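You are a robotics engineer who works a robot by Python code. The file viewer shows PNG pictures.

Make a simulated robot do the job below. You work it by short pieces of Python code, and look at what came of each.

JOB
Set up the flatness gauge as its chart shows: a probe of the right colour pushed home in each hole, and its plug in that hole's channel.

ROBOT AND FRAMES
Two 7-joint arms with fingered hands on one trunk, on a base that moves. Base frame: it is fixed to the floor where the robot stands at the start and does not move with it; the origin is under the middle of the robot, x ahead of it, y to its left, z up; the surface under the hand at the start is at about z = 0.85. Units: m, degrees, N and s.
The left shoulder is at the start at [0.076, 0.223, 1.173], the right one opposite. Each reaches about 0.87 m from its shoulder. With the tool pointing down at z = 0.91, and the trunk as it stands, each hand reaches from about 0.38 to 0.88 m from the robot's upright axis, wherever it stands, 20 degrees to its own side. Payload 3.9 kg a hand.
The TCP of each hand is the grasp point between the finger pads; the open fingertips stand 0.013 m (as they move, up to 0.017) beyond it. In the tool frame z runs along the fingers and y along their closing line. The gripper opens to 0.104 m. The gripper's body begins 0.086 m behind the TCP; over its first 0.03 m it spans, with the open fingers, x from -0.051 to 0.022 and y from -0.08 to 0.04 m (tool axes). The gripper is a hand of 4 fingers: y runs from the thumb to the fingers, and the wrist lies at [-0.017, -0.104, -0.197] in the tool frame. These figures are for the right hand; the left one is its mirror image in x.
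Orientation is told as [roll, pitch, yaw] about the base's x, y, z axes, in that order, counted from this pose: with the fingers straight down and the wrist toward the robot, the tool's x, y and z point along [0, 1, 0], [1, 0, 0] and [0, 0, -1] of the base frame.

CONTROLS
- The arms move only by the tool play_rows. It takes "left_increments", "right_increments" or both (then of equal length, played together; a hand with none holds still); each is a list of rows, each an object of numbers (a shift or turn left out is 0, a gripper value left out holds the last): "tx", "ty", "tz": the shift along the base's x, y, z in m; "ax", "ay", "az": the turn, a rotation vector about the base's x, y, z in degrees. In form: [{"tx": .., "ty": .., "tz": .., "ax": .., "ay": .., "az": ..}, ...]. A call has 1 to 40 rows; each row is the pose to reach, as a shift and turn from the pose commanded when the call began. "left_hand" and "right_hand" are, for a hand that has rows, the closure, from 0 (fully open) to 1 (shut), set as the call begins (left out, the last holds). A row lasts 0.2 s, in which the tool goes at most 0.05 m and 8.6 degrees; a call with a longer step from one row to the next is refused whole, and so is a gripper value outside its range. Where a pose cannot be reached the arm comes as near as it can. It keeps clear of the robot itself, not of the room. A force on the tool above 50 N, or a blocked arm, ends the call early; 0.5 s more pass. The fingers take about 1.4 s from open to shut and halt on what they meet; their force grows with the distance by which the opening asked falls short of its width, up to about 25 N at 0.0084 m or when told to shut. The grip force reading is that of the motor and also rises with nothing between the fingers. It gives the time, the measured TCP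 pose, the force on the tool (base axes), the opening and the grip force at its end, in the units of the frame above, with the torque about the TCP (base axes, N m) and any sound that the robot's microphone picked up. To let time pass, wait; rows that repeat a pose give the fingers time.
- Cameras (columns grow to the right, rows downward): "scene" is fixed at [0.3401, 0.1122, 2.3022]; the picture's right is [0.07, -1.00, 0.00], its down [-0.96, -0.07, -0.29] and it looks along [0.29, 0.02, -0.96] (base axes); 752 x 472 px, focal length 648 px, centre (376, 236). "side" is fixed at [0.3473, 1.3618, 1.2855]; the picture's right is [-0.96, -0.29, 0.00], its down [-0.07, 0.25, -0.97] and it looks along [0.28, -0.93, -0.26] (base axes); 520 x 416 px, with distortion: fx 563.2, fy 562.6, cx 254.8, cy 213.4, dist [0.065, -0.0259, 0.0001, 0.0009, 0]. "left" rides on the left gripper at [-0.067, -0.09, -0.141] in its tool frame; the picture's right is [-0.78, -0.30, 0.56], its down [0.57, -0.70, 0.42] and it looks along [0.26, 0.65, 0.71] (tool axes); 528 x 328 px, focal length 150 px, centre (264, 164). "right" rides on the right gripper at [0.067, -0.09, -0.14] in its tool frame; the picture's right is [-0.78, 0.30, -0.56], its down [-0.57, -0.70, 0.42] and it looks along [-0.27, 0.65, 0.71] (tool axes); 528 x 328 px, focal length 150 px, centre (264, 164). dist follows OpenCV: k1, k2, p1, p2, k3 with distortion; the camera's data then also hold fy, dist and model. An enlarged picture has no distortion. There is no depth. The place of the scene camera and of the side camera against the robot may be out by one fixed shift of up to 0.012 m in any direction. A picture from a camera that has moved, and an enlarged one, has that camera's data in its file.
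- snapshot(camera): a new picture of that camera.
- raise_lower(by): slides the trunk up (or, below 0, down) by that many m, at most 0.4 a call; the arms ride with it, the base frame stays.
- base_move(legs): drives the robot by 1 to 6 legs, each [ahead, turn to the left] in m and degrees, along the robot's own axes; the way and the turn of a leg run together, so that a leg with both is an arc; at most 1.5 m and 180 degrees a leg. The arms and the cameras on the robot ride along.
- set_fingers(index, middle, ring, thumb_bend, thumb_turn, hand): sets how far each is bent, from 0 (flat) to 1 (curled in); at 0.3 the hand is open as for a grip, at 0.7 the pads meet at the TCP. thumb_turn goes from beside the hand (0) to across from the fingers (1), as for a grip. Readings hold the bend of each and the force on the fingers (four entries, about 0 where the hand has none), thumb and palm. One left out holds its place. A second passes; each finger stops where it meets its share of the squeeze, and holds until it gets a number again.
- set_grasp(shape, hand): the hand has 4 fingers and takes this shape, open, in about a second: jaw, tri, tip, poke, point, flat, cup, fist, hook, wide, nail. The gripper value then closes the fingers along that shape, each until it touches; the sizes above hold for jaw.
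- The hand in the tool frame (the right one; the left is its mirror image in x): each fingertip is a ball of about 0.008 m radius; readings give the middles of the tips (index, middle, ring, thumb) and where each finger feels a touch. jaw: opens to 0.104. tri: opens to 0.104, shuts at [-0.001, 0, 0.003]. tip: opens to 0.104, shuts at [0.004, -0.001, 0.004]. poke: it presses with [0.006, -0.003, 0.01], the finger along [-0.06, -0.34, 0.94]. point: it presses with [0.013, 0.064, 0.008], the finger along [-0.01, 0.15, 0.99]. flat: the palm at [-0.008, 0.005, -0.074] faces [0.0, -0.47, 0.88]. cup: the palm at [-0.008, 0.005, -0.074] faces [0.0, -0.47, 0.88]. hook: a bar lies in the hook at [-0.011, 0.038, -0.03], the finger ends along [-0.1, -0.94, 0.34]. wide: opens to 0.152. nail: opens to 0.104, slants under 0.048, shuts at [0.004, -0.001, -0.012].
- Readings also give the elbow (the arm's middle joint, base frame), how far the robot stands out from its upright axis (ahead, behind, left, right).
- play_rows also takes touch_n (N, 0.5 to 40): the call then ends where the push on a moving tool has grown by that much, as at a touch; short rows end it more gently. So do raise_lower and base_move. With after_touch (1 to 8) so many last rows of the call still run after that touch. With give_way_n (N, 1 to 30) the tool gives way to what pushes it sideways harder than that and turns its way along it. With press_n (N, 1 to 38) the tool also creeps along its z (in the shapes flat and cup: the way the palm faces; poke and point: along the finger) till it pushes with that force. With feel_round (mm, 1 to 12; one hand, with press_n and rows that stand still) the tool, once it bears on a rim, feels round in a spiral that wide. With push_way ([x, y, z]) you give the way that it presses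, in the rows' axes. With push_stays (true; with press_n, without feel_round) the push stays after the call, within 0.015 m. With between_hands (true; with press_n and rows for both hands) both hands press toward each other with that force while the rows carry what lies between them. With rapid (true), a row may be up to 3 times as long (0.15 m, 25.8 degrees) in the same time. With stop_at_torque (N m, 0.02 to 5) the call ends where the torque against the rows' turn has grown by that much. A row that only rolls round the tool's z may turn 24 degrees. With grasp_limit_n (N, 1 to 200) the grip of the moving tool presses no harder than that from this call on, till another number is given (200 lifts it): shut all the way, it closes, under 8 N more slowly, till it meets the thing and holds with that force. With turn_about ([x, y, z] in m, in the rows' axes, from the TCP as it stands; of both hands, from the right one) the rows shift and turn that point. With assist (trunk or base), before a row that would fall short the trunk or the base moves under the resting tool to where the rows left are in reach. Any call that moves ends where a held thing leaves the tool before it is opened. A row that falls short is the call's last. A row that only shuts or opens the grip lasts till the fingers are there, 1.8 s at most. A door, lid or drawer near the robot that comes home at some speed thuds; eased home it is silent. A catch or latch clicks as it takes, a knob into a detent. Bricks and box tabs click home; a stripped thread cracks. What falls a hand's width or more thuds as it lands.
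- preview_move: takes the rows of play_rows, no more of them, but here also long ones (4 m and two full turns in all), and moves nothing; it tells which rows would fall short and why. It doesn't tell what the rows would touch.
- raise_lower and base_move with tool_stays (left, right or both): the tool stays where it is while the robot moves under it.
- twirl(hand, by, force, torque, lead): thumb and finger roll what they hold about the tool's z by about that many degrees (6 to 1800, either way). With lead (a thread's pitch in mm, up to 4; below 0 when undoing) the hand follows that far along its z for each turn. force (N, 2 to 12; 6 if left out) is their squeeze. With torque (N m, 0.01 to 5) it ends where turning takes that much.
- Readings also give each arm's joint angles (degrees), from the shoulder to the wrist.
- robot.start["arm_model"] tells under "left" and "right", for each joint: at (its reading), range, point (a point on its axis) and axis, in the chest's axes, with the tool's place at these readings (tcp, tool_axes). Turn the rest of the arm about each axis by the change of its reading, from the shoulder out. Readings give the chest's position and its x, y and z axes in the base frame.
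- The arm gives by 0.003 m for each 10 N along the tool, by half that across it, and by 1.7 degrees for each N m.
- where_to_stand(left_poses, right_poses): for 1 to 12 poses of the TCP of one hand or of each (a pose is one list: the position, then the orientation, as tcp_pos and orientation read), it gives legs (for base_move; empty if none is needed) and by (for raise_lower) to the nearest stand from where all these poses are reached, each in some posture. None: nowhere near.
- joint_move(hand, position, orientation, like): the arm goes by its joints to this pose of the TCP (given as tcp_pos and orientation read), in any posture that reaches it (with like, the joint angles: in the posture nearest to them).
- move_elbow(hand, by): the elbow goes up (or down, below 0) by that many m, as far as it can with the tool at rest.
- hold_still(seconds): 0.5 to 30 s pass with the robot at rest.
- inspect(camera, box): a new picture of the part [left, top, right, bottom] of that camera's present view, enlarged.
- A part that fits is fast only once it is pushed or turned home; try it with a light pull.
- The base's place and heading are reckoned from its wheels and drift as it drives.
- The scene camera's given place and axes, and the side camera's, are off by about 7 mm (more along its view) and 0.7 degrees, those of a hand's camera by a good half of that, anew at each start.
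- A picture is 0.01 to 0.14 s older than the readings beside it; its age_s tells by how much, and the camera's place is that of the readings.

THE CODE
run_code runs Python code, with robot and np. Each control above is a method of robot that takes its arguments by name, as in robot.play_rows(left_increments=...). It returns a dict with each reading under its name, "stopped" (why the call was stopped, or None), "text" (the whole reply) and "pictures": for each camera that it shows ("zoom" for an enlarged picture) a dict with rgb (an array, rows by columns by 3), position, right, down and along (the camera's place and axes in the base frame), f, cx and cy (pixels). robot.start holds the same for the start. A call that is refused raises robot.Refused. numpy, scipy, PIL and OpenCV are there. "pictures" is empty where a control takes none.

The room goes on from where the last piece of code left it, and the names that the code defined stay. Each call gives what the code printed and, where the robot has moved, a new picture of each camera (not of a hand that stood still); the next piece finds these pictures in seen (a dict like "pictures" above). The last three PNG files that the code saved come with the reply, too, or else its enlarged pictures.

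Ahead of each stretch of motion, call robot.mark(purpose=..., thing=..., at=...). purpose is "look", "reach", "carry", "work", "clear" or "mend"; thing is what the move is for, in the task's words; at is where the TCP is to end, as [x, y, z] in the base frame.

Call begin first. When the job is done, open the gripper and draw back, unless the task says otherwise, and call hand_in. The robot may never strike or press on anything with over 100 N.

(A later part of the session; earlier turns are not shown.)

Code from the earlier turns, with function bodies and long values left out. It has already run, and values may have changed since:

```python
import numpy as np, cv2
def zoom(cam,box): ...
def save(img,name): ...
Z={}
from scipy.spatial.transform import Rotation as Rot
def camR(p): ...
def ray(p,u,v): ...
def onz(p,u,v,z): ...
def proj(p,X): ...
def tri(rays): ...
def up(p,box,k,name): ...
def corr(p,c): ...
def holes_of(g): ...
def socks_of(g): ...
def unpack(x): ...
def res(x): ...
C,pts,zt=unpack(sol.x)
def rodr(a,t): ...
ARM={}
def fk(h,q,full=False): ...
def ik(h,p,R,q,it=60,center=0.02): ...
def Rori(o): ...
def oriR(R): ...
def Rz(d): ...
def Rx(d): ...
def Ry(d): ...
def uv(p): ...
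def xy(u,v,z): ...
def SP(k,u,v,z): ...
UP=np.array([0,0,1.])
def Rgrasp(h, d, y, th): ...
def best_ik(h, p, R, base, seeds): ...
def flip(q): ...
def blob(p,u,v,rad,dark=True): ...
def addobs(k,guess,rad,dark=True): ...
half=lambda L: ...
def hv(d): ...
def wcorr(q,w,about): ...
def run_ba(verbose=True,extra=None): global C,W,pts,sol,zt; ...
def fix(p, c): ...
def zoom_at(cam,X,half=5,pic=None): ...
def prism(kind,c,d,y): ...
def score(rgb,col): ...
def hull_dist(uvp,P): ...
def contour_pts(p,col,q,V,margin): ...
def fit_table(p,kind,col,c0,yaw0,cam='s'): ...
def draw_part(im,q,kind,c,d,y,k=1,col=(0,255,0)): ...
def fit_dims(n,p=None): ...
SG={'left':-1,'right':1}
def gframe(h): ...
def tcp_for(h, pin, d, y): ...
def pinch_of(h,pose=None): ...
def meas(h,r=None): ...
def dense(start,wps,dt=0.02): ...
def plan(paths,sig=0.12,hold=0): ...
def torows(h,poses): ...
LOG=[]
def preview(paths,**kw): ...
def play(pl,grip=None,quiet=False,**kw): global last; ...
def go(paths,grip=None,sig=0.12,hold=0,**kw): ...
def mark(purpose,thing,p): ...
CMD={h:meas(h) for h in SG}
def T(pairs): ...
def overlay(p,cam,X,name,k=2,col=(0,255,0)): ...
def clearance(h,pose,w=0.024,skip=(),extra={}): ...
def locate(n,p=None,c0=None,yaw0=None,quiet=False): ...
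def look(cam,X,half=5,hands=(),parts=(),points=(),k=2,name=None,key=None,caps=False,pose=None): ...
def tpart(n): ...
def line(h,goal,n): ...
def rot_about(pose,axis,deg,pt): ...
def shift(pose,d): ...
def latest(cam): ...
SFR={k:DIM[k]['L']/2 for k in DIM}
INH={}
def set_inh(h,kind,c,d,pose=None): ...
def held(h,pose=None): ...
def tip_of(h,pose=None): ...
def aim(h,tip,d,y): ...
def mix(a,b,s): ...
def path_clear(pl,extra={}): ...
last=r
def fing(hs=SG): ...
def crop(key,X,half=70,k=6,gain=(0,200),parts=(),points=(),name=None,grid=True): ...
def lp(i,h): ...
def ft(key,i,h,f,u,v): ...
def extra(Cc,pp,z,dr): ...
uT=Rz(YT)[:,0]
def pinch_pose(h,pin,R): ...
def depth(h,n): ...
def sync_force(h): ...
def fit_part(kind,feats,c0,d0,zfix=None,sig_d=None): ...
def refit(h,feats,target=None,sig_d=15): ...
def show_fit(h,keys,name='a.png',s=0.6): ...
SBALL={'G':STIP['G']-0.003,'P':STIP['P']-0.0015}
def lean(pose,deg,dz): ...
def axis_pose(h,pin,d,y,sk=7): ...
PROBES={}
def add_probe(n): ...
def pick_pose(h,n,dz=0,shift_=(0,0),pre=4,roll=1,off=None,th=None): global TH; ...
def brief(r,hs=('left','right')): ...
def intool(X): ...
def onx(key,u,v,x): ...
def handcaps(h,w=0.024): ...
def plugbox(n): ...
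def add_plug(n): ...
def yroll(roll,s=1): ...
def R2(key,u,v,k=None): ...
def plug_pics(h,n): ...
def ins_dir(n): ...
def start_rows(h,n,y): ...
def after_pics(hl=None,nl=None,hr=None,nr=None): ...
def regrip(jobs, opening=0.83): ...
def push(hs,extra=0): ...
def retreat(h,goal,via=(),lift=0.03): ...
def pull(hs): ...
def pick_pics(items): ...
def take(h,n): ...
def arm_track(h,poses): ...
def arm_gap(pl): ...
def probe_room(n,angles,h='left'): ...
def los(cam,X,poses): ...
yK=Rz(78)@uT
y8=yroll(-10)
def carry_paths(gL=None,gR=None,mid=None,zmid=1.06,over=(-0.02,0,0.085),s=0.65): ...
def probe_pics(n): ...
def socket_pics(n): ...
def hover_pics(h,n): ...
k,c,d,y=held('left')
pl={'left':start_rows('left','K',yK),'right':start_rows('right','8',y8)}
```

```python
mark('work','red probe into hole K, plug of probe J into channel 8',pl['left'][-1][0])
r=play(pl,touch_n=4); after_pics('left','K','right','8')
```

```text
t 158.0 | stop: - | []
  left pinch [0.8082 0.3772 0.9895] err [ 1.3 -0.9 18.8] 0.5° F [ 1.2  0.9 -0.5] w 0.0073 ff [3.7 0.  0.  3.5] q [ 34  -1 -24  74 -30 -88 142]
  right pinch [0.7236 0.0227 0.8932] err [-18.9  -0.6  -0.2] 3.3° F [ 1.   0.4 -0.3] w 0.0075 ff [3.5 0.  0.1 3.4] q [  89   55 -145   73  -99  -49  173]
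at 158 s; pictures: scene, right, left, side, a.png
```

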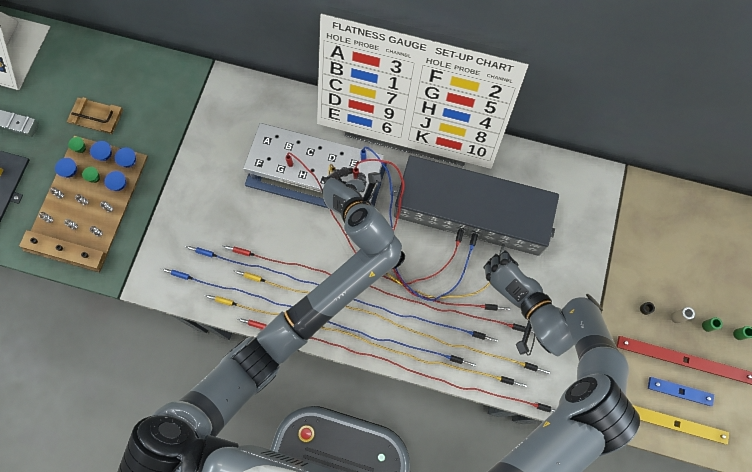

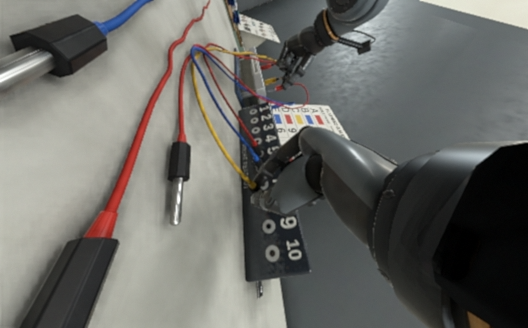

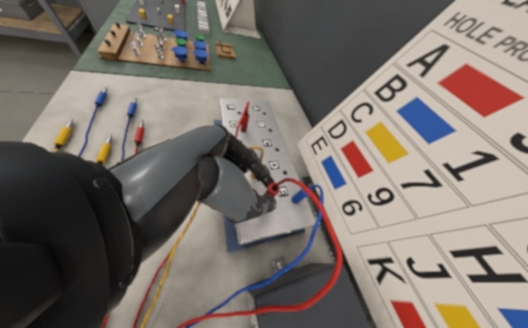

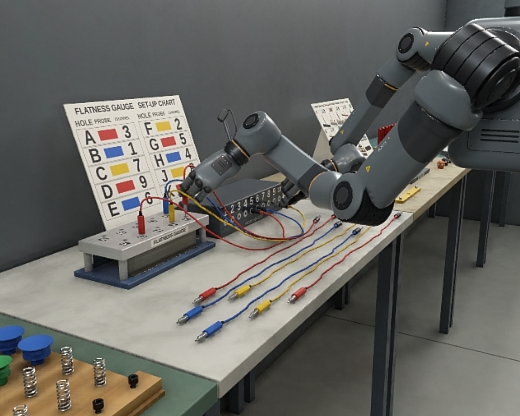

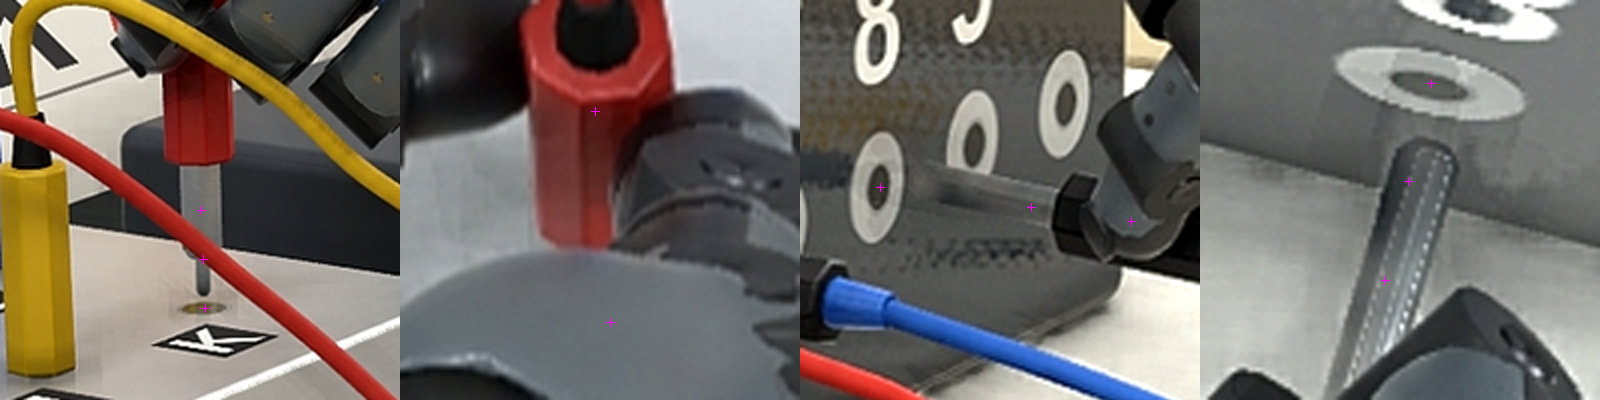

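```python
print(last['text'])
print(np.degrees(ARM['right']['lim']))
for cm,rr in LOG: print(rr['time_s'],np.round(rr['right_joint angles']).astype(int),end=' | ')
```

```text
time_s: 158.0
left_tcp_pos: [0.8662, 0.1913, 0.9894]
left_orientation: [-45.8, 13.0, 77.7]
left_wrist_force: [1.4, 0.6, -0.5]
left_wrist_torque: [-0.03, 0.04, -0.04]
left_grip_width: 0.0073
left_finger_force: 3.5
left_shape: tip
left_bend: [0.67, 0.98, 1.0, 0.67, 1.0]
left_finger forces: [3.7, 0.0, 0.0, 0.0, 3.5, 0.1]
left_fingertips: [[-0.0087, 0.0112, 0.0043], [0.0106, -0.0033, -0.0541], [0.0296, -0.0047, -0.0605], [0.0012, -0.0136, 0.0031]]
left_touch: [[-0.0064, 0.006, 0.0048], -, -, [-0.0026, -0.0076, 0.0039]]
left_joint angles: [34.0, -1.1, -24.3, 74.0, -30.4, -87.9, 142.4]
left_elbow: [0.4439, 0.3662, 1.0454]
right_tcp_pos: [0.7105, -0.1392, 0.8985]
right_orientation: [-38.8, -22.2, 63.4]
right_wrist_force: [1.1, 0.2, -0.3]
right_wrist_torque: [0.01, -0.03, -0.02]
right_grip_width: 0.0075
right_finger_force: 4.1
right_shape: tip
right_bend: [0.69, 0.99, 1.0, 0.68, 1.0]
right_finger forces: [3.5, 0.0, 0.1, 0.0, 3.4, 0.1]
right_fingertips: [[0.0079, 0.0099, 0.0031], [-0.0107, -0.003, -0.055], [-0.0294, -0.005, -0.0618], [0.0005, -0.0129, 0.0033]]
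right_touch: [[0.0068, 0.0052, 0.0063], -, -, [0.0029, -0.0068, 0.0048]]
right_joint angles: [89.1, 54.9, -145.2, 73.0, -99.4, -48.6, 172.7]
right_elbow: [0.3794, -0.2039, 1.3109]
right hand out of reach, approached as far as the arm can: row 3 (row 3: joint 3, 7 at its end (1 is at the shoulder); short by 0.004 m and 3.0 degrees)
left joints allow a turn about the tool's z of: [130.0, -50.0]
right joints allow a turn about the tool's z of: [250.0, -20.0]
trunk travel left (down, up): [-0.723, 0.217]
robot x, y, heading: [0.154, 0.2457, -13.6]
stands out: [0.727, 0.237, 0.288, 0.461]
chest position: [0.1523, 0.2438, 1.2706]
chest axes: [[0.971, -0.239, -0.0001], [0.239, 0.971, 0.0006], [0.0, -0.0006, 1.0]]
[[ -66.  170.]
 [ -23.  147.]
 [-147.  147.]
 [   2.  144.]
 [-164.  164.]
 [-115.  115.]
 [-172.  172.]]
18.9 [ 32  36 -66  89 -20 -82  56] | 21.1 [ 32  35 -66  86 -22 -80  58] | 22.2 [ 32  35 -66  86 -22 -80  58] | 24.1 [ 33  32 -66  87 -22 -84  55] | 27.3 [ 33  32 -66  87 -22 -84  55] | 28.3 [ 33  32 -66  87 -22 -84  55] | 29.8 [ 33  32 -66  87 -22 -84  55] | 30.9 [ 32  34 -66  90 -22 -81  54] | 35.4 [ 28  54 -56  86 -39   7  46] | 38.8 [ 34  54 -64  86 -36  -3  51] | 40.8 [ 36  53 -65  84 -36  -3  52] | 44.1 [ 32  53 -62  86 -37  -2  50] | 45.2 [ 32  54 -62  86 -37  -2  50] | 46.8 [ 33  53 -62  85 -36  -1  50] | 48.3 [ 34  53 -63  84 -36  -1  50] | 50.3 [ 35  52 -63  82 -35  -1  50] | 51.8 [ 35  51 -63  81 -35   0  50] | 52.5 [ 35  52 -63  81 -35   0  50] | 53.6 [ 34  52 -62  82 -35  -1  50] | 56.9 [ 31  65 -67  91 -25 -39  63] | 57.8 [ 31  65 -67  91 -25 -39  63] | 59.1 [ 31  65 -67  91 -25 -39  63] | 63.4 [ 31  65 -67  91 -25 -39  63] | 64.8 [ 31  65 -67  91 -25 -39  63] | 67.2 [ 31  65 -67  91 -25 -39  63] | 69.4 [ 31  65 -67  91 -25 -39  63] | 71.1 [ 31  65 -67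  91 -25 -39  63] | 73.5 [ 31  65 -67  91 -25 -39  63] | 74.9 [ 31  65 -67  91 -25 -39  63] | 75.6 [ 31  65 -67  91 -25 -39  63] | 81.3 [ 29  62 -67  89 -27 -42  64] | 84.2 [ 32  47 -64  85 -14 -76  61] | 85.3 [ 34  41 -63  79 -12 -83  62] | 86.3 [ 34  41 -63  79 -12 -83  62] | 91.4 [ 10  34 -20  76 -62  32  52] | 94.1 [ 13  33 -21  72 -62  33  52] | 96.8 [ 12  33 -22  75 -64  27  55] | 99.0 [ 12  33 -22  75 -64  27  55] | 101.7 [ 16  31 -22  69 -62  29  54] | 102.6 [ 14  31 -20  71 -65  29  55] | 110.1 [ 30  57 -67  91  -9 -78  69] | 111.8 [ 30  57 -67  90  -9 -78  69] | 119.1 [ 61   4 -60  61  16 -62 127] | 121.7 [ 59   4 -62  59  13 -58 131] | 123.8 [ 61   2 -60  56  20 -59 127] | 125.3 [ 61   2 -60  56  20 -59 127] | 127.9 [ 60   1 -60  54  19 -56 127] | 129.1 [ 60   2 -60  54  19 -58 127] | 138.1 [ 29  87 -68 109  -3 -65  72] | 143.0 [ 29  87 -68 109  -3 -65  72] | 146.1 [ 35  56 -76  95 -23 -58  64] | 147.5 [ 35  56 -76  95 -23 -58  64] | 149.1 [ 35  56 -76  95 -23 -58  64] | 150.6 [ 35  56 -76  95 -23 -58  64] | 156.9 [  72   66 -114   75 -121  -37  173] | 158.0 [  89   55 -145   73  -99  -49  173] |
at 158 s; pictures: none, as the robot has not moved
```

```python
def chest(): return np.array(last['chest position']),np.array(last['chest axes']).T
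def ik_fix3(h,p,R,q,q3,it=40):
    c,Rb=chest(); p=Rb.T@(p-c); R=Rb.T@R; q=q.copy(); q[2]=q3; idx=[0,1,3,4,5,6]
    for k in range(it):
        pp,RR,P,AX=fk(h,q,True); e=np.r_[p-pp,0.3*Rot.from_matrix(R@RR.T).as_rotvec()]
        J=np.vstack([np.cross(AX,pp-P).T,0.3*AX.T])[:,idx]; dq=np.linalg.solve(J.T@J+1e-6*np.eye(6),J.T@e); n=np.abs(dq).max()
        q[idx]+=dq*min(1,0.3/max(n,1e-9))
        if np.linalg.norm(e)<1e-5: break
    return q,np.linalg.norm(e),c+Rb@P[3]
def family(h,pose,q0,q3s):
    q=np.radians(q0); out=[]
    for a in q3s:
        q,e,el=ik_fix3(h,*pose,q,np.radians(a)); out.append((np.degrees(q),e,el))
    return out
qn=np.array(last['right_joint angles'])
for ro in (-25,-10,0,10,20):
    ps=axis_pose('right',pts['8']-uT*0.021,uT,yroll(ro)); print('roll',ro,clearance('right',ps,0.017,extra=PROBES))
    for q,e,el in family('right',ps,qn,range(-145,-15,10))[::2]: print('   ',np.round(q).astype(int),'%.4f'%e,'elbow z %.2f'%el[2])
```

```text
roll -25 {'box': (11, 'itip')}
    [  80   48 -145   59  -90  -62  182] 0.0000 elbow z 1.26
    [  72   56 -125   60 -107  -54  183] 0.0000 elbow z 1.25
    [  63   60 -105   61 -123  -46  187] 0.0000 elbow z 1.23
    [  53   62  -85   64 -140  -40  193] 0.0000 elbow z 1.20
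    [  42   61  -65   67 -160  -34  203] 0.0000 elbow z 1.18
    [  30   58  -45   72 -186  -30  218] 0.0000 elbow z 1.14
    [  19   49  -25   78 -220  -30  239] 0.0000 elbow z 1.09
roll -10 {'box': (11, 'itip')}
    [  87   51 -145   68  -92  -49  170] 0.0000 elbow z 1.30
    [  78   59 -125   69 -109  -39  172] 0.0000 elbow z 1.28
    [  68   64 -105   71 -126  -31  178] 0.0000 elbow z 1.25
    [  56   66  -85   74 -147  -24  188] 0.0000 elbow z 1.23
    [  44   66  -65   79 -176  -17  208] 0.0000 elbow z 1.20
    [  29   61  -45   88 -223  -14  245] 0.0000 elbow z 1.15
    [  16   48  -25   90 -261  -24  267] 0.0000 elbow z 1.08
roll 0 {'box': (11, 'itip')}
    [  91   52 -145   72  -90  -39  160] 0.0000 elbow z 1.31
    [  81   60 -125   73 -107  -29  163] 0.0000 elbow z 1.29
    [  70   65 -105   76 -126  -21  171] 0.0000 elbow z 1.26
    [  59   67  -85   80 -155  -12  190] 0.0000 elbow z 1.24
    [  45   68  -65   93 -214   -3  241] 0.0302 elbow z 1.20
    [  24   58  -45   95 -287  -11  296] 0.0000 elbow z 1.13
    [  15   44  -25   94 -289  -26  283] 0.0000 elbow z 1.07
roll 10 {'box': (11, 'mr'), 'rl6': (19, 'idx')}
    [  93   52 -145   76  -85  -31  148] 0.0000 elbow z 1.33
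    [  83   60 -125   77 -101  -20  149] 0.0000 elbow z 1.30
    [  72   65 -105   79 -123  -11  160] 0.0000 elbow z 1.27
    [  62   68  -85   88 -177    1  207] 0.0266 elbow z 1.25
    [  51   69  -65   91 -183    2  206] 0.1210 elbow z 1.23
    [  39   71  -45   96 -188    2  206] 0.2165 elbow z 1.21
    [  26   72  -25  103 -191    2  206] 0.3055 elbow z 1.20
roll 20 {'box': (9, 'mr'), 'pl6': (15, 'idx'), 'rl6': (12, 'idx')}
    [  95   51 -145   80  -74  -24  131] 0.0000 elbow z 1.33
    [  84   60 -125   80  -82  -14  124] 0.0000 elbow z 1.30
    [  71   65 -105   80  -91   -5  120] 0.0000 elbow z 1.27
    [ 55  66 -85  80 -82   2 100] 0.0000 elbow z 1.22
    [ 42  63 -65  80 -95  10 102] 0.0000 elbow z 1.18
    [  30   57  -45   80 -102   20   96] 0.0000 elbow z 1.14
    [  20   45  -25   80 -111   30   87] 0.0000 elbow z 1.08
at 158 s; pictures: none, as the robot has not moved
```

```python
t=robot.preview_move(left_increments=[{'tx':0.0}],right_increments=[{'tx':0.0}])['text']; print(t)
for h in SG:
    tips=np.array(last[h+'_fingertips'])
    for nm,ps in (('meas',meas(h)),('row3',pl[h][2]),('row2',pl[h][1])):
        print(h,nm,np.round(ps[0]+tips@ps[1].T,4).tolist())
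```

```text
every row is in reach
left fingertips at the last pose, as now bent (base frame): [[0.877, 0.201, 0.989], [0.821, 0.206, 1.018], [0.802, 0.206, 1.01], [0.864, 0.179, 0.989]]
right fingertips at the last pose, as now bent (base frame): [[0.714, -0.125, 0.895], [0.68, -0.145, 0.943], [0.685, -0.157, 0.959], [0.709, -0.148, 0.892]]
left meas [[0.8776, 0.2007, 0.99], [0.8218, 0.2046, 1.0195], [0.8037, 0.2051, 1.0109], [0.8646, 0.1774, 0.9895]]
left row3 [[0.8765, 0.202, 0.9893], [0.8205, 0.2055, 1.0184], [0.8024, 0.2059, 1.0097], [0.8636, 0.1786, 0.9887]]
left row2 [[0.8769, 0.2018, 0.9912], [0.8216, 0.2051, 1.0215], [0.8033, 0.2055, 1.0131], [0.864, 0.1784, 0.9906]]
right meas [[0.7121, -0.1266, 0.8954], [0.6775, -0.1467, 0.9433], [0.683, -0.1588, 0.9583], [0.7071, -0.1497, 0.891]]
right row3 [[0.717, -0.1272, 0.8957], [0.6854, -0.1487, 0.9449], [0.6919, -0.1608, 0.9594], [0.7123, -0.1502, 0.8911]]
right row2 [[0.7156, -0.1271, 0.8953], [0.6819, -0.1478, 0.9435], [0.6877, -0.1598, 0.9584], [0.7108, -0.1502, 0.8908]]
at 158 s; pictures: scene, side
```

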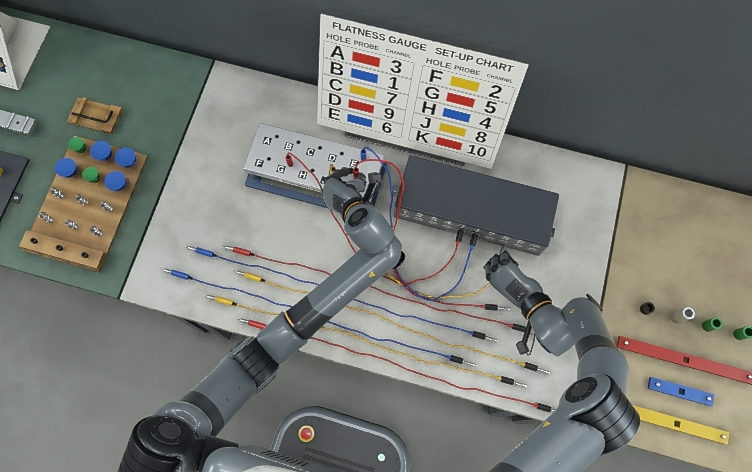

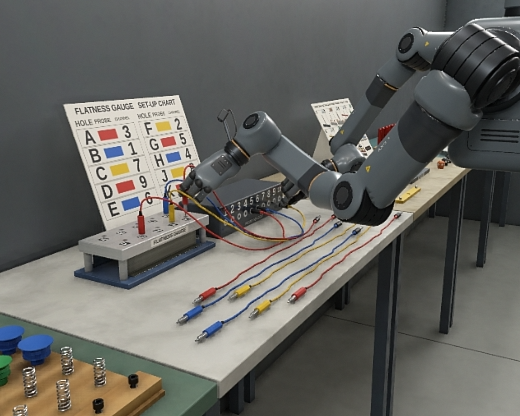

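```python
import re,ast
def cmd_from_preview(h,R0):
    tips=np.array(last[h+'_fingertips']); acc=[]
    for s in (0,0.00025,0.0005,0.00075):
        t=robot.preview_move(**{h+'_increments':[{'tx':s,'ty':s,'tz':s}]})['text']
        acc.append(np.array(ast.literal_eval(re.search(h+r' fingertips.*?: (\[\[.*\]\])',t).group(1)))-s)
    W=np.mean(acc,0); p=(W-tips@R0.T); print(h,np.round((p-p.mean(0))*1000,1).tolist()); return p.mean(0),R0
cl=cmd_from_preview('left',pl['left'][2][1]); cr=cmd_from_preview('right',meas('right')[1])
print(np.round((cl[0]-pl['left'][2][0])*1000,1),np.round((cr[0]-meas('right')[0])*1000,1))
CMD['left']=pl['left'][2]; CMD['right']=cr
_brief0=brief
def brief(r,hs=('left','right')):
    _brief0(r,hs)
    for l in r['text'].split('\n'):
        if 'out of reach' in l: print('!!',l)
y8=yroll(13); g=aim('right',pts['8']-uT*0.005,uT,y8)
rows=line('right',g,6)+[g]
ext=[shift(g,uT*s) for s in (0.01,0.02,0.03,0.04)]
print(robot.preview_move(right_increments=torows('right',rows+ext+[rot_about(ext[-1],uT,a,pts['8']) for a in (-4,4)]))['text'].split('\n')[0])
path_clear({'right':rows},PROBES); print([np.round(uv(tip_of('right',ps)-pts['8'])*1000,1) for ps in rows])
```

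```text
left [[0.2, -0.7, -0.6], [0.1, 0.3, -0.2], [-0.5, -0.0, 0.5], [0.3, 0.5, 0.3]]
right [[0.0, 0.2, -0.6], [0.4, 0.0, -0.5], [-0.1, 0.1, 0.5], [-0.3, -0.3, 0.6]]
[0.2 0.1 0.2] [2.  1.6 0.1]
right hand would fall short: row 13 (row 13: joint 3, 7 at its end (1 is at the shoulder); short by 0.002 m and 4.0 degrees; another posture of the arm reaches the last pose; with assist the robot looks for a place from which the rows are in reach)
right 7 rows; least clearance {'tip-box': (5, '', 0)}
[array([-5.3,  0.4,  1.9]), array([-5.2,  0.4,  1.5]), array([-5.2,  0.3,  1.1]), array([-5.1,  0.2,  0.7]), array([-5.1,  0.1,  0.3]), array([-5., -0.,  0.]), array([-5., -0.,  0.])]
at 158 s; pictures: scene, side
```

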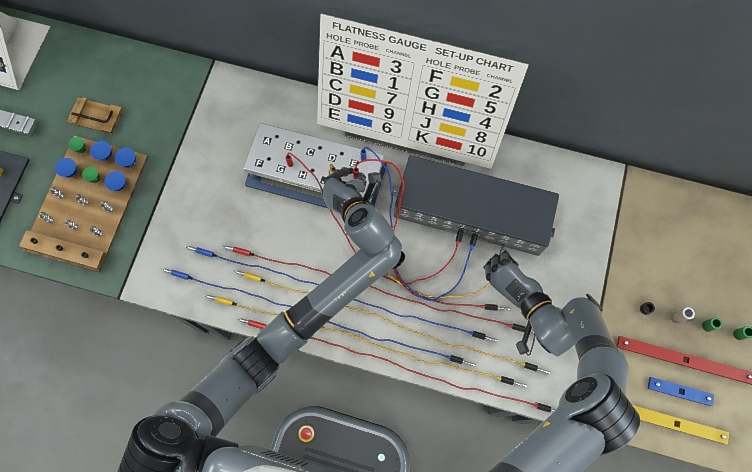

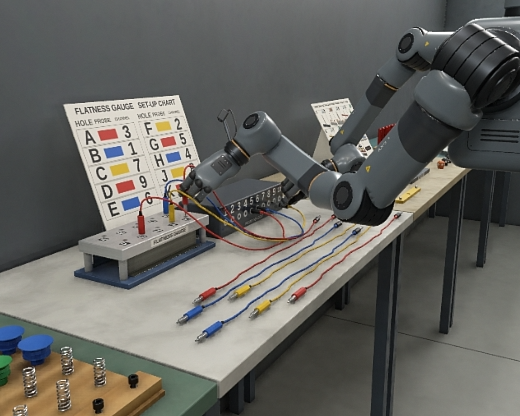

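```python
for ro in (13,20,26,32):
    ps=aim('right',pts['8']+uT*0.012,uT,yroll(ro)); p2=axis_pose('right',pts['8']-uT*0.021,uT,yroll(ro)); print('roll',ro,clearance('right',ps,0.017,extra=PROBES),clearance('right',p2,0.017,extra=PROBES))
    for (q,e,el),(q2,e2,_) in list(zip(family('right',ps,qn,range(-145,-15,10)),family('right',p2,qn,range(-145,-15,10))))[:8:2]: print('   ',np.round(q).astype(int),'%.4f'%e,'elbow z %.2f'%el[2],np.round(q2).astype(int))
    g=aim('right',pts['8']-uT*0.005,uT,yroll(ro)); rows=line('right',g,7)+[g]
    ext=[shift(g,uT*s) for s in (0.01,0.017)]+[shift(p2,-uT*0.017),p2,shift(p2,uT*0.01)]
    print(robot.preview_move(right_increments=torows('right',rows+ext+[rot_about(ext[-1],uT,a,pts['8']) for a in (4,8,12,16)]))['text'].split('\n')[0][:150])
```

```text
roll 13 {'box': (19, 'mr')} {'box': (10, 'mr'), 'pl6': (18, 'idx'), 'rl6': (17, 'idx')}
    [  98   51 -145   78 -103  -23  167] 0.0000 elbow z 1.35 [  94   52 -145   77  -83  -28  144]
    [  89   60 -125   81 -130  -12  181] 0.0000 elbow z 1.32 [  84   60 -125   78  -97  -18  144]
    [  80   67 -105   92 -189    1  231] 0.0375 elbow z 1.30 [  73   65 -105   80 -119   -8  154]
    [  70   72  -85   95 -190    1  225] 0.1480 elbow z 1.29 [  62   67  -85   83 -148   -1  175]
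every row is in reach
roll 20 {'box': (18, 'mr'), 'rl6': (16, 'idx')} {'box': (9, 'mr'), 'pl6': (15, 'idx'), 'rl6': (12, 'idx')}
    [ 100   50 -145   80  -98  -16  159] 0.0000 elbow z 1.35 [  95   51 -145   80  -74  -24  131]
    [  91   59 -125   83 -133   -4  181] 0.0000 elbow z 1.33 [  84   60 -125   80  -82  -14  124]
    [  84   65 -105   90 -173    4  213] 0.0925 elbow z 1.31 [  71   65 -105   80  -91   -5  120]
    [  72   71  -85   87 -147    1  178] 0.1957 elbow z 1.30 [ 55  66 -85  80 -82   2 100]
every row is in reach
roll 26 {'box': (17, 'mr'), 'rl6': (12, 'idx')} {'box': (9, 'mr'), 'pl6': (12, 'idx'), 'rl6': (9, 'idx')}
    [ 100   50 -145   81  -88  -11  146] 0.0000 elbow z 1.36 [  95   51 -145   82  -62  -21  115]
    [  92   58 -125   83 -124    2  169] 0.0073 elbow z 1.34 [  82   61 -125   83  -58  -13   94]
    [  74   65 -105   82  -86    7  116] 0.0000 elbow z 1.28 [  66   65 -105   87  -33  -11   56]
    [ 60  66 -85  82 -96  15 115] 0.0000 elbow z 1.24 [ 50  65 -85  92  -3 -16  13]
every row is in reach
roll 32 {'box': (17, 'mr'), 'pl6': (19, 'mr'), 'rl6': (8, 'idx')} {'box': (8, 'mr'), 'pl6': (12, 'idx'), 'rl6': (6, 'idx')}
    [  99   50 -145   83  -60   -9  113] 0.0000 elbow z 1.35 [  95   51 -145   84  -46  -21   95]
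    [  83   62 -125   93   -7  -13   41] 0.0000 elbow z 1.30 [  81   60 -125   87  -31  -17   63]
    [  69   66 -105   98   17  -20    7] 0.0000 elbow z 1.26 [  66   64 -105   91  -12  -19   30]
    [ 54  65 -85  99  28 -27 -14] 0.0000 elbow z 1.22 [ 50  64 -85  94   4 -23   2]
every row is in reach
at 158 s; pictures: scene, side
```

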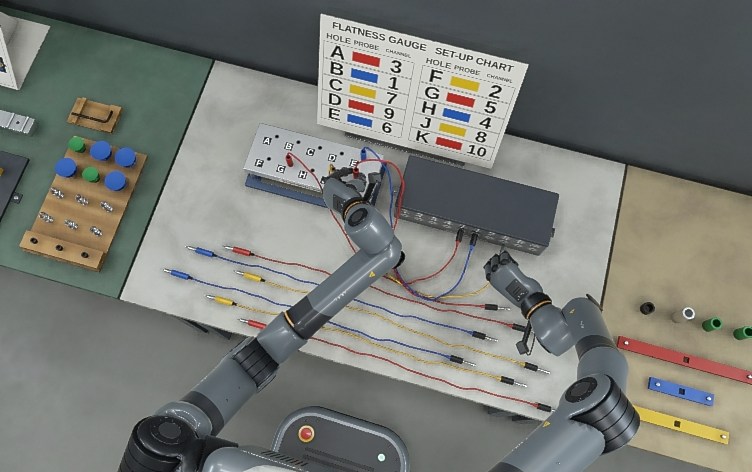

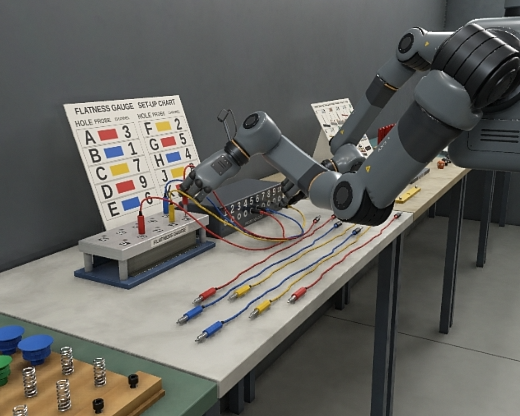

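```python
y8=yroll(20); g=aim('right',pts['8']-uT*0.005,uT,y8)
lrows=start_rows('left','K',yK)[3:]
pl={'left':lrows,'right':line('right',g,8)+[g]}; print(len(lrows))
mark('work','red probe into hole K, plug of probe J lined up with channel 8',pl['left'][-1][0])
r=play(pl,touch_n=4); after_pics('left','K'); import shutil; shutil.copy('a.png','k.png') if False else None
im0=cv2.imread('a.png') if False else None
socket_pics('8')
```

```text
9
t 160.4 | stop: - | []
  left pinch [0.8073 0.3784 0.9698] err [ 0.4  0.2 -0.9] 0.4° F [0.5 0.1 1.2] w 0.0063 ff [4.7 0.  0.  4.6] q [ 33   0 -26  72 -30 -86 144]
  right pinch [0.7259 0.0263 0.8918] err [ 0.2  1.3 -0.9] 0.4° F [ 0.2  0.4 -1.1] w 0.0094 ff [3.5 0.  0.  3.1] q [  95   59 -134   84 -106   -9  156]
at 160 s; pictures: scene, right, left, side, a.png, b.png, c.png
```

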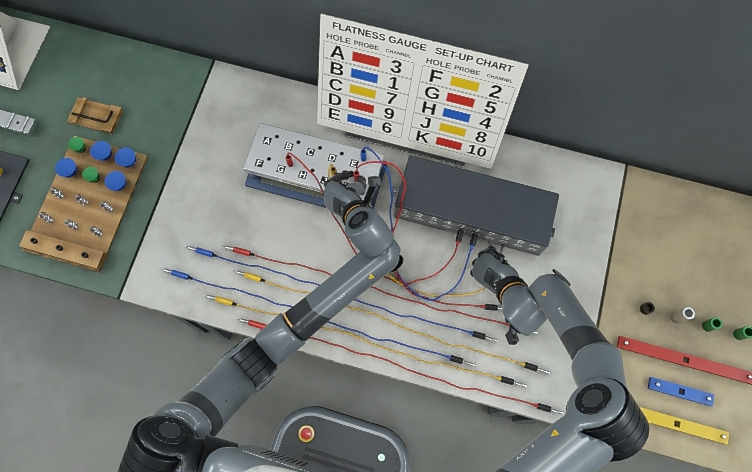

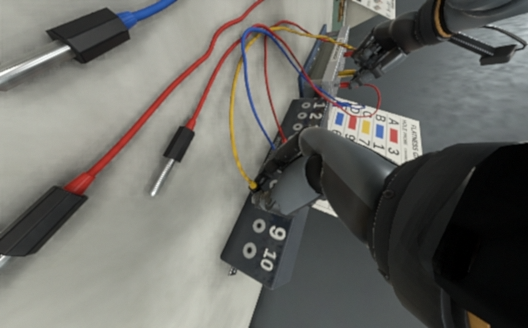

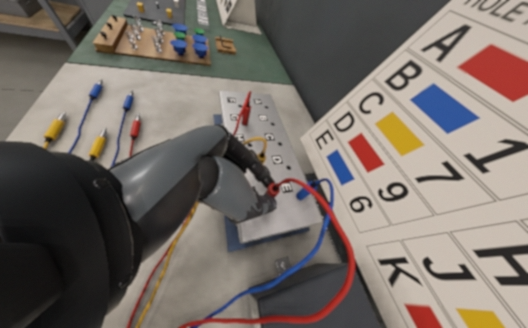

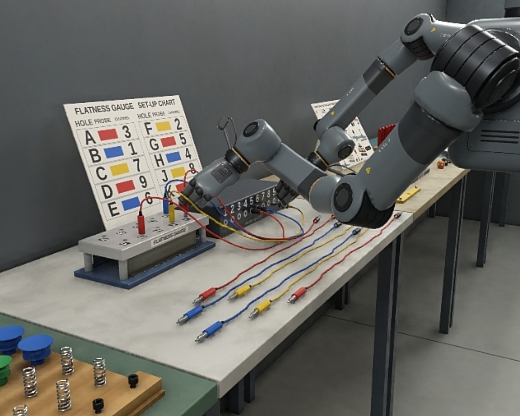

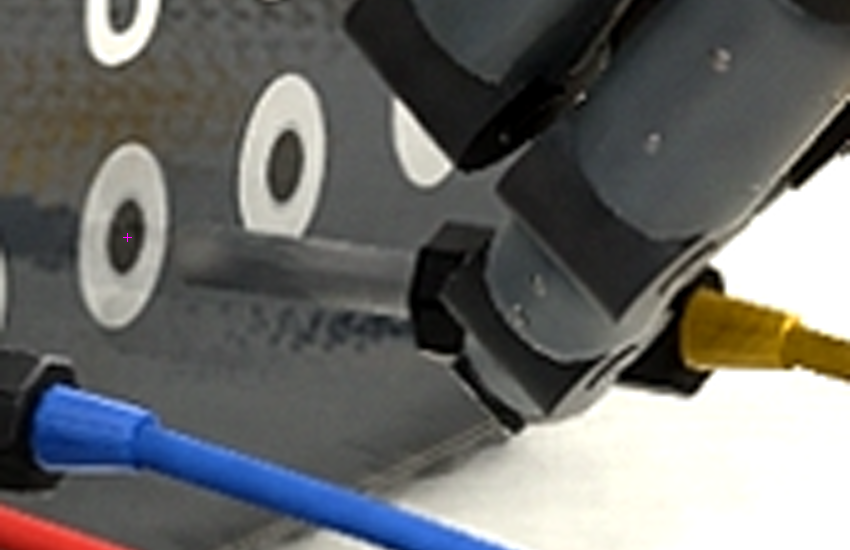

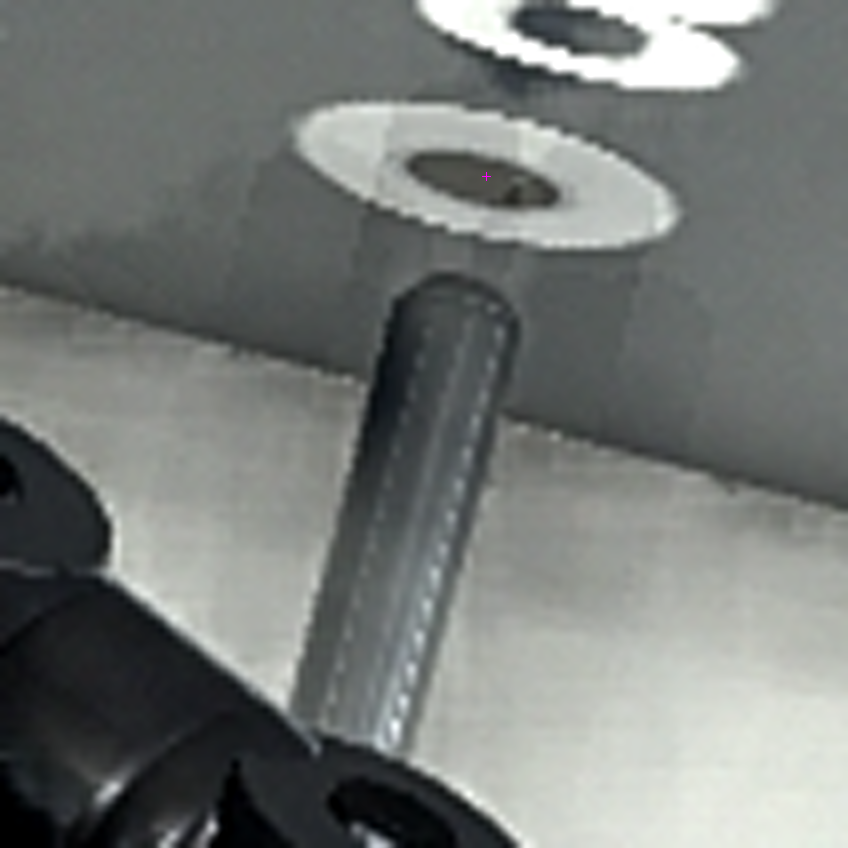

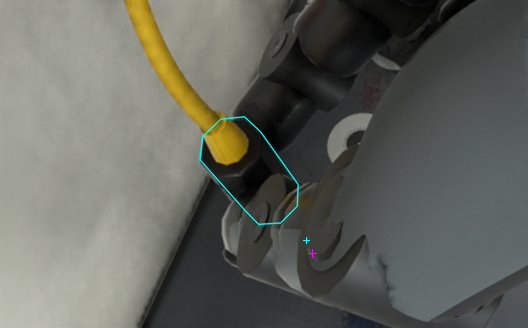

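```python
refit('right',[('s_kc',452,335,SBALL['G']),('s_kc',352,725,None),('d_kc',260,264,None),('d_kc',400,281,None),('d_kc',697,328,-SFR['G']),('r_k',231,152,-SFR['G'])],'8')
after_pics('left','K','right','8')
rows=start_rows('right','8',y8)
print(robot.preview_move(right_increments=torows('right',rows))['text'].split('\n')[0][:150])
```

```text
res mm [0.2 0.2 0.2 0.2 0.3 1.4]
right in hand: c [ 5.1 -0.5 -4.2] d(deg y,n) [2.7 7.5]
dir uv [57.3 -0.   0.7] tip-target mm [-5.1 -0.1 -0.7]
every row is in reach
at 160 s; pictures: scene, side, a.png
```

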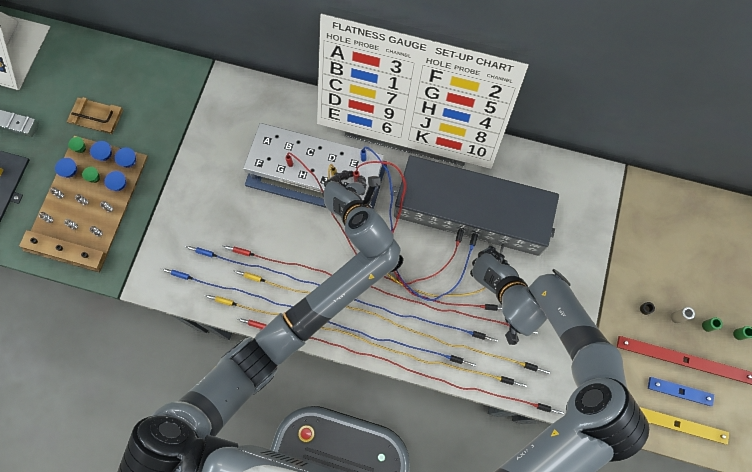

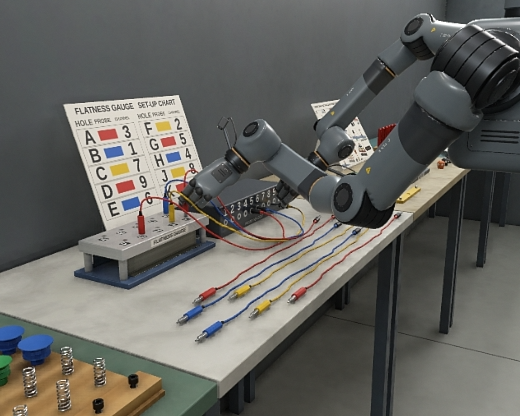

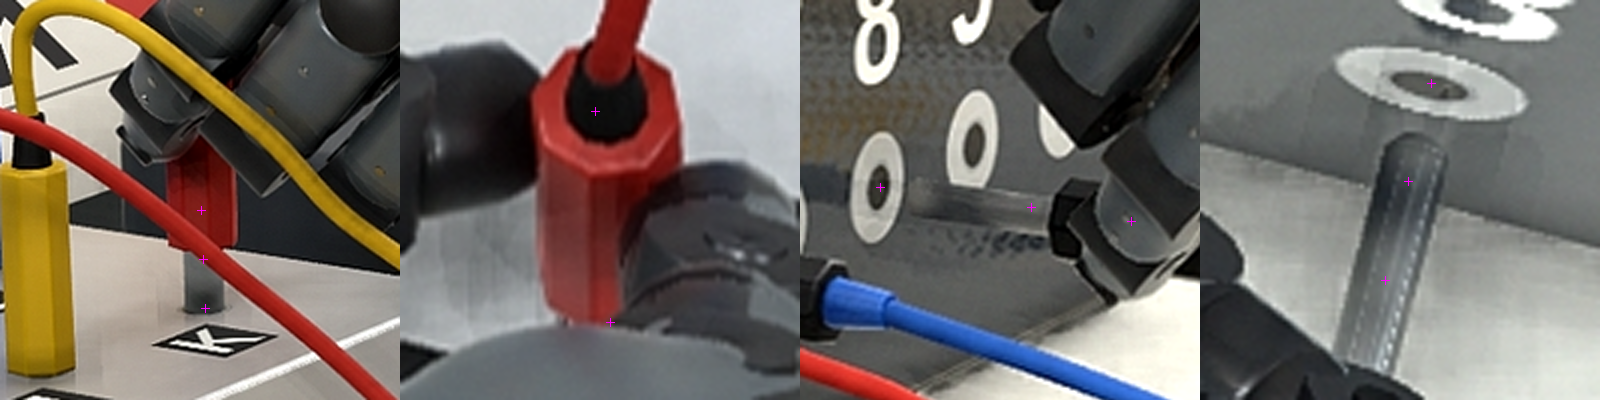

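```python
g0=aim('right',pts['8']-uT*0.002,uT,y8)
rows=[g0]+[shift(g0,uT*s) for s in (0.002,0.0035,0.005,0.007,0.0095,0.012,0.0135,0.0135)]
mark('work','plug of probe J into channel 8',rows[-1][0])
r=play({'right':rows},touch_n=4); after_pics('left','K','right','8')
```

```text
t 162.7 | stop: - | []
  right pinch [0.7413 0.0253 0.8939] err [-0.9  0.2 -0. ] 0.4° F [-1.7  0.3  0.3] w 0.0095 ff [3.6 0.1 0.1 2.9] q [  98   54 -139   80 -108  -12  165]
at 163 s; pictures: scene, right, left, side, a.png
```

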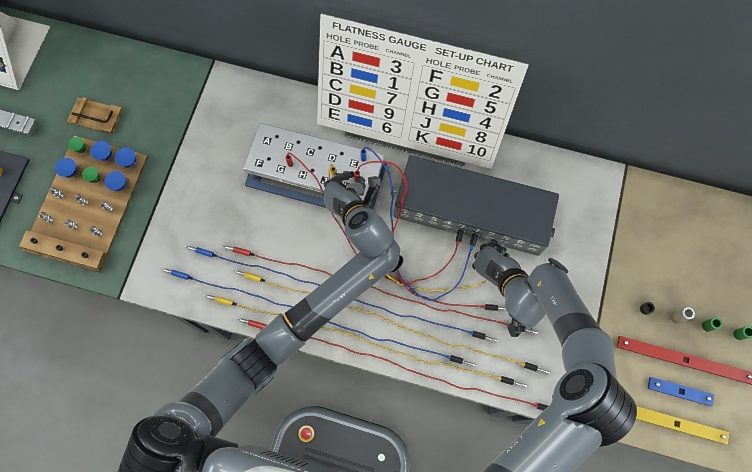

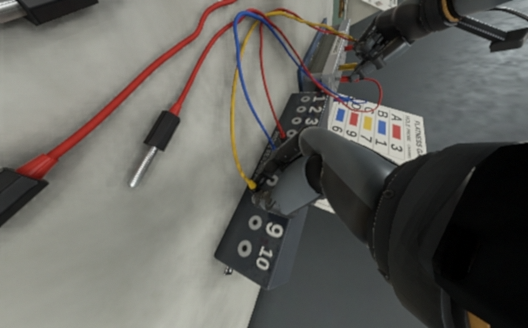

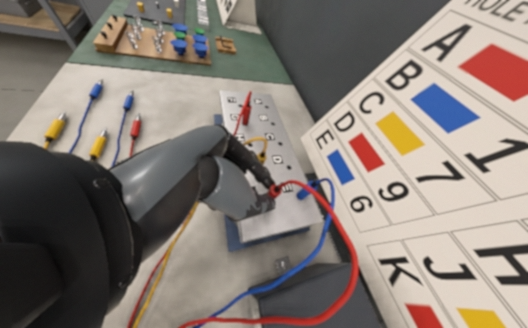

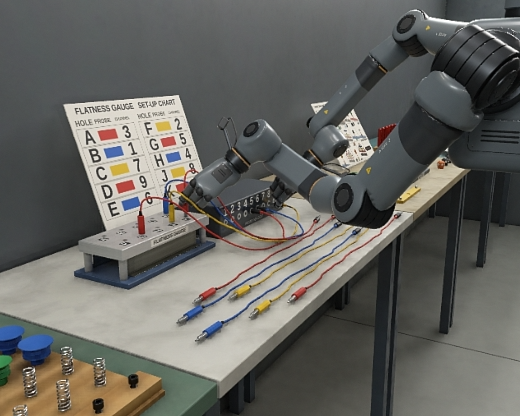

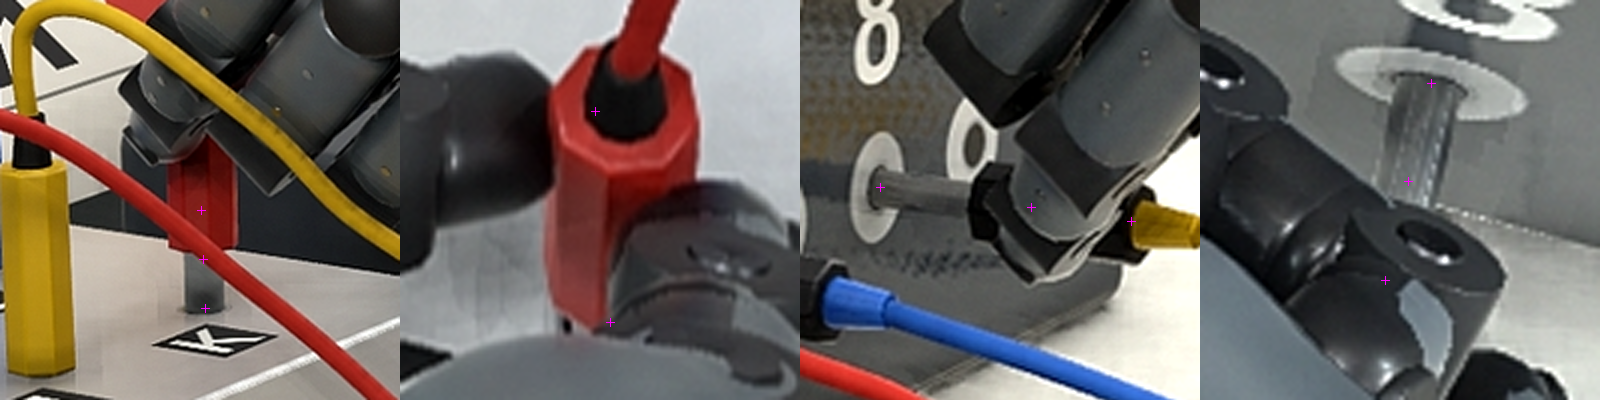

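```python
brief(last); print(uv(pts['K']),uv(pts['8'])); fing()
for h in SG:
    k,c,d,y=held(h); o,dd,yy=pinch_of(h); print(h,'pinch cmd',uv(o),'part c',uv(c))
print(INH)
```

```text
t 162.7 | stop: - | []
  left pinch [0.8073 0.3786 0.9712] err [0.4 0.4 0.5] 0.4° F [-0.1 -0.2  1.7] w 0.0025 ff [5.3 0.  0.  5.3] q [ 33   0 -26  72 -30 -86 144]
  right pinch [0.7413 0.0253 0.8939] err [-0.9  0.2 -0. ] 0.4° F [-1.7  0.3  0.3] w 0.0095 ff [3.6 0.1 0.1 2.9] q [  98   54 -139   80 -108  -12  165]
[0.811  0.3772 0.9302] [0.7779 0.0229 0.8896]
left [[-0.0074, 0.0088, 0.0049], [0.0021, -0.0122, 0.0032]] touch [[-0.0077, 0.0038, 0.0056], None, None, [-0.0018, -0.0085, 0.0063]] [5.3, 0.0, 0.0, 0.0, 5.3, 0.0] [0.68, 0.99, 1.0, 0.69, 1.0]
right [[0.0079, 0.0099, 0.0031], [-0.0008, -0.0118, 0.0023]] touch [[0.0067, 0.0052, 0.0051], None, None, [0.0025, -0.0075, 0.0052]] [3.6, 0.1, 0.1, 0.0, 2.9, 0.0] [0.69, 0.99, 1.0, 0.66, 1.0]
left pinch cmd [0.8069 0.3782 0.9707] part c [0.811  0.3772 0.9624]
right pinch cmd [0.7423 0.0251 0.8939] part c [0.7467 0.0229 0.8896]
{'right': ('G', array([ 0.0032, -0.0011,  0.0105]), array([-0.7459,  0.2209,  0.6284])), 'left': ('P', array([-0.0007,  0.0003,  0.0126]), array([0.7023, 0.2254, 0.6753]))}
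at 163 s; pictures: none, as the robot has not moved
```

```python
mark('work','push red probe home in K and plug home in channel 8',CMD['left'][0]-UP*0.013)
r=regrip({'left':('K',yK,xy(-0.0004,0.0014,0)),'right':('8',y8,xy(0,0.0004,-0.0003))}); fing(); after_pics('left','K','right','8')
```

```text
t 167.6 | stop: - | []
  left pinch [0.8111 0.3798 0.9711] err [ 0.5  1.1 -0.1] 0.2° F [0.5 0.  2.1] w 0.0069 ff [14.   0.   0.1 14.5] q [ 36   0 -24  71 -24 -89 142]
  right pinch [0.7389 0.023  0.889 ] err [-0.5 -0.2 -0.3] 0.4° F [-0.5  0.5  0.5] w 0.0094 ff [14.7  0.   0.  14.5] q [  77   66 -116   84  -77  -12  110]
left [[-0.0081, 0.0091, 0.004], [0.0012, -0.0129, 0.0021]] touch [[-0.0054, 0.0055, 0.0041], None, None, [-0.0008, -0.008, 0.004]] [14.0, 0.0, 0.1, 0.0, 14.5, 0.0] [0.69, 1.0, 1.0, 0.67, 1.0]
right [[0.0085, 0.0114, 0.0036], [-0.002, -0.0114, 0.0012]] touch [[0.0063, 0.0066, 0.003], None, None, [0.0017, -0.0057, 0.0022]] [14.7, 0.0, 0.0, 0.0, 14.5, 0.0] [0.68, 1.0, 1.0, 0.67, 1.0]
at 168 s; pictures: scene, right, left, side, a.png
```

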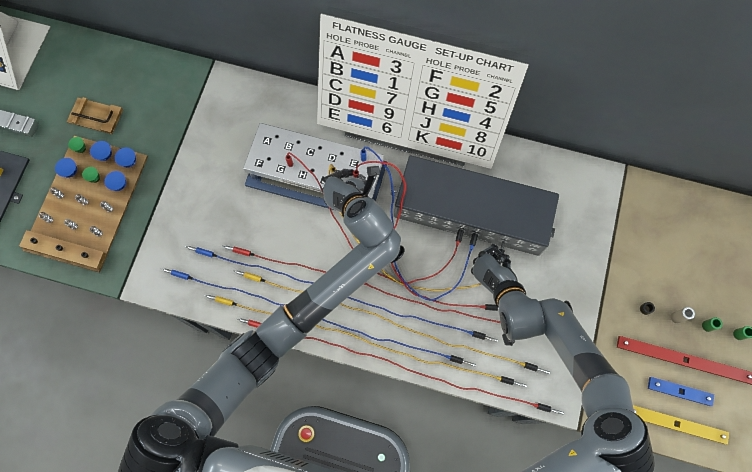

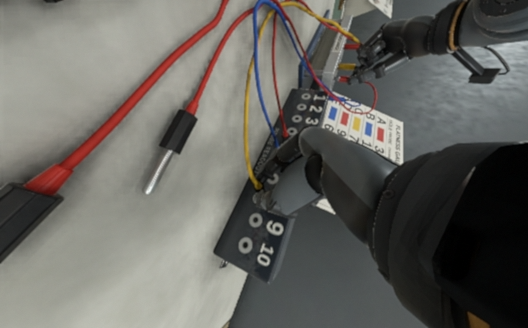

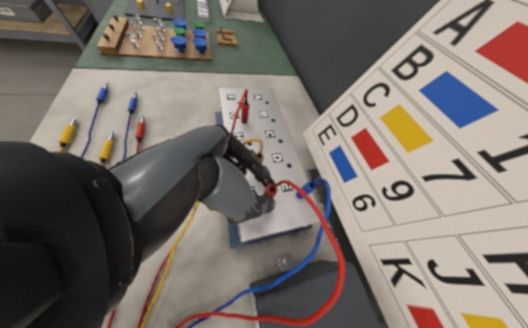

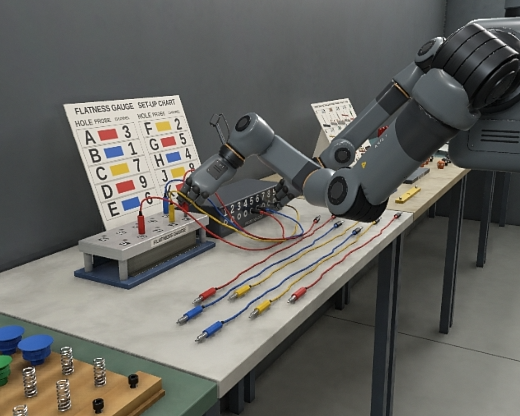

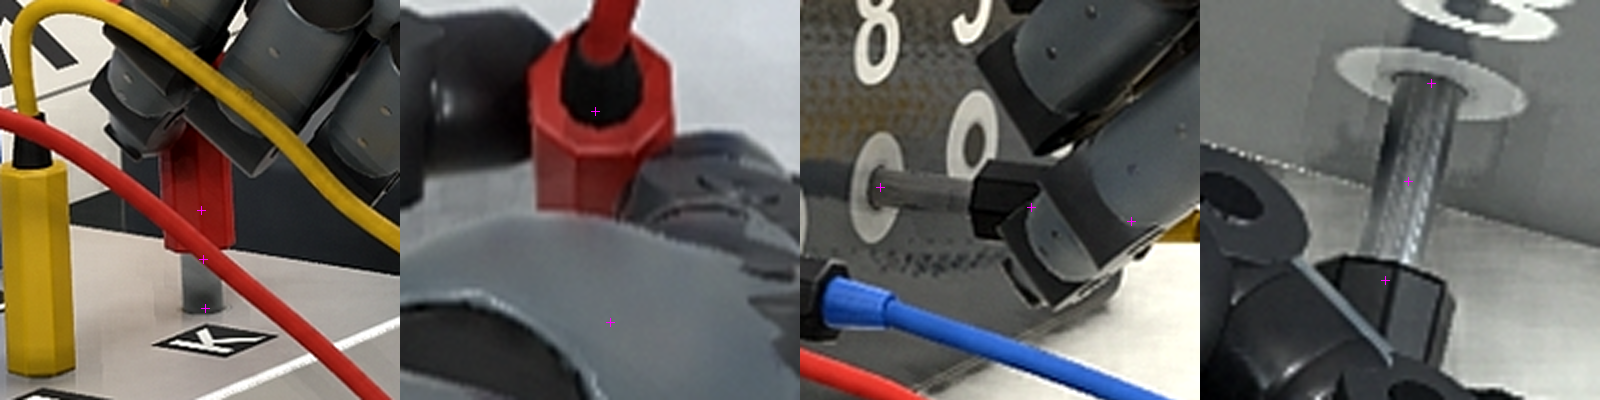

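```python
r=push(['left','right']); fing(); after_pics('left','K','right','8')
```

```text
t 170.2 | stop: - | ['heard: snap, snap']
  left pinch [0.8096 0.3794 0.9578] err [-0.9  0.8  7. ] 0.7° F [1.3 0.7 9.3] w 0.0065 ff [16.4  0.   0.  15.3] q [ 35   0 -25  70 -25 -87 144]
  right pinch [0.7611 0.0228 0.8904] err [-5.8 -0.4  1.1] 0.5° F [-8.8  1.   0. ] w 0.0091 ff [17.1  0.1  0.1 16.4] q [  78   62 -115   78  -93   -8  129]
left [[-0.0081, 0.0091, 0.004], [0.0022, -0.0121, 0.0024]] touch [[-0.0062, 0.005, 0.0043], None, None, [-0.001, -0.0074, 0.0025]] [16.4, 0.0, 0.0, 0.1, 15.3, 0.0] [0.69, 1.0, 1.0, 0.67, 1.0]
right [[0.0076, 0.0101, 0.004], [0.0003, -0.0124, 0.0028]] touch [[0.0057, 0.0061, 0.0028], None, None, [0.002, -0.0067, 0.0036]] [17.1, 0.1, 0.1, 0.0, 16.4, 0.0] [0.69, 1.0, 1.0, 0.67, 1.0]
at 170 s; pictures: scene, right, left, side, a.png
```

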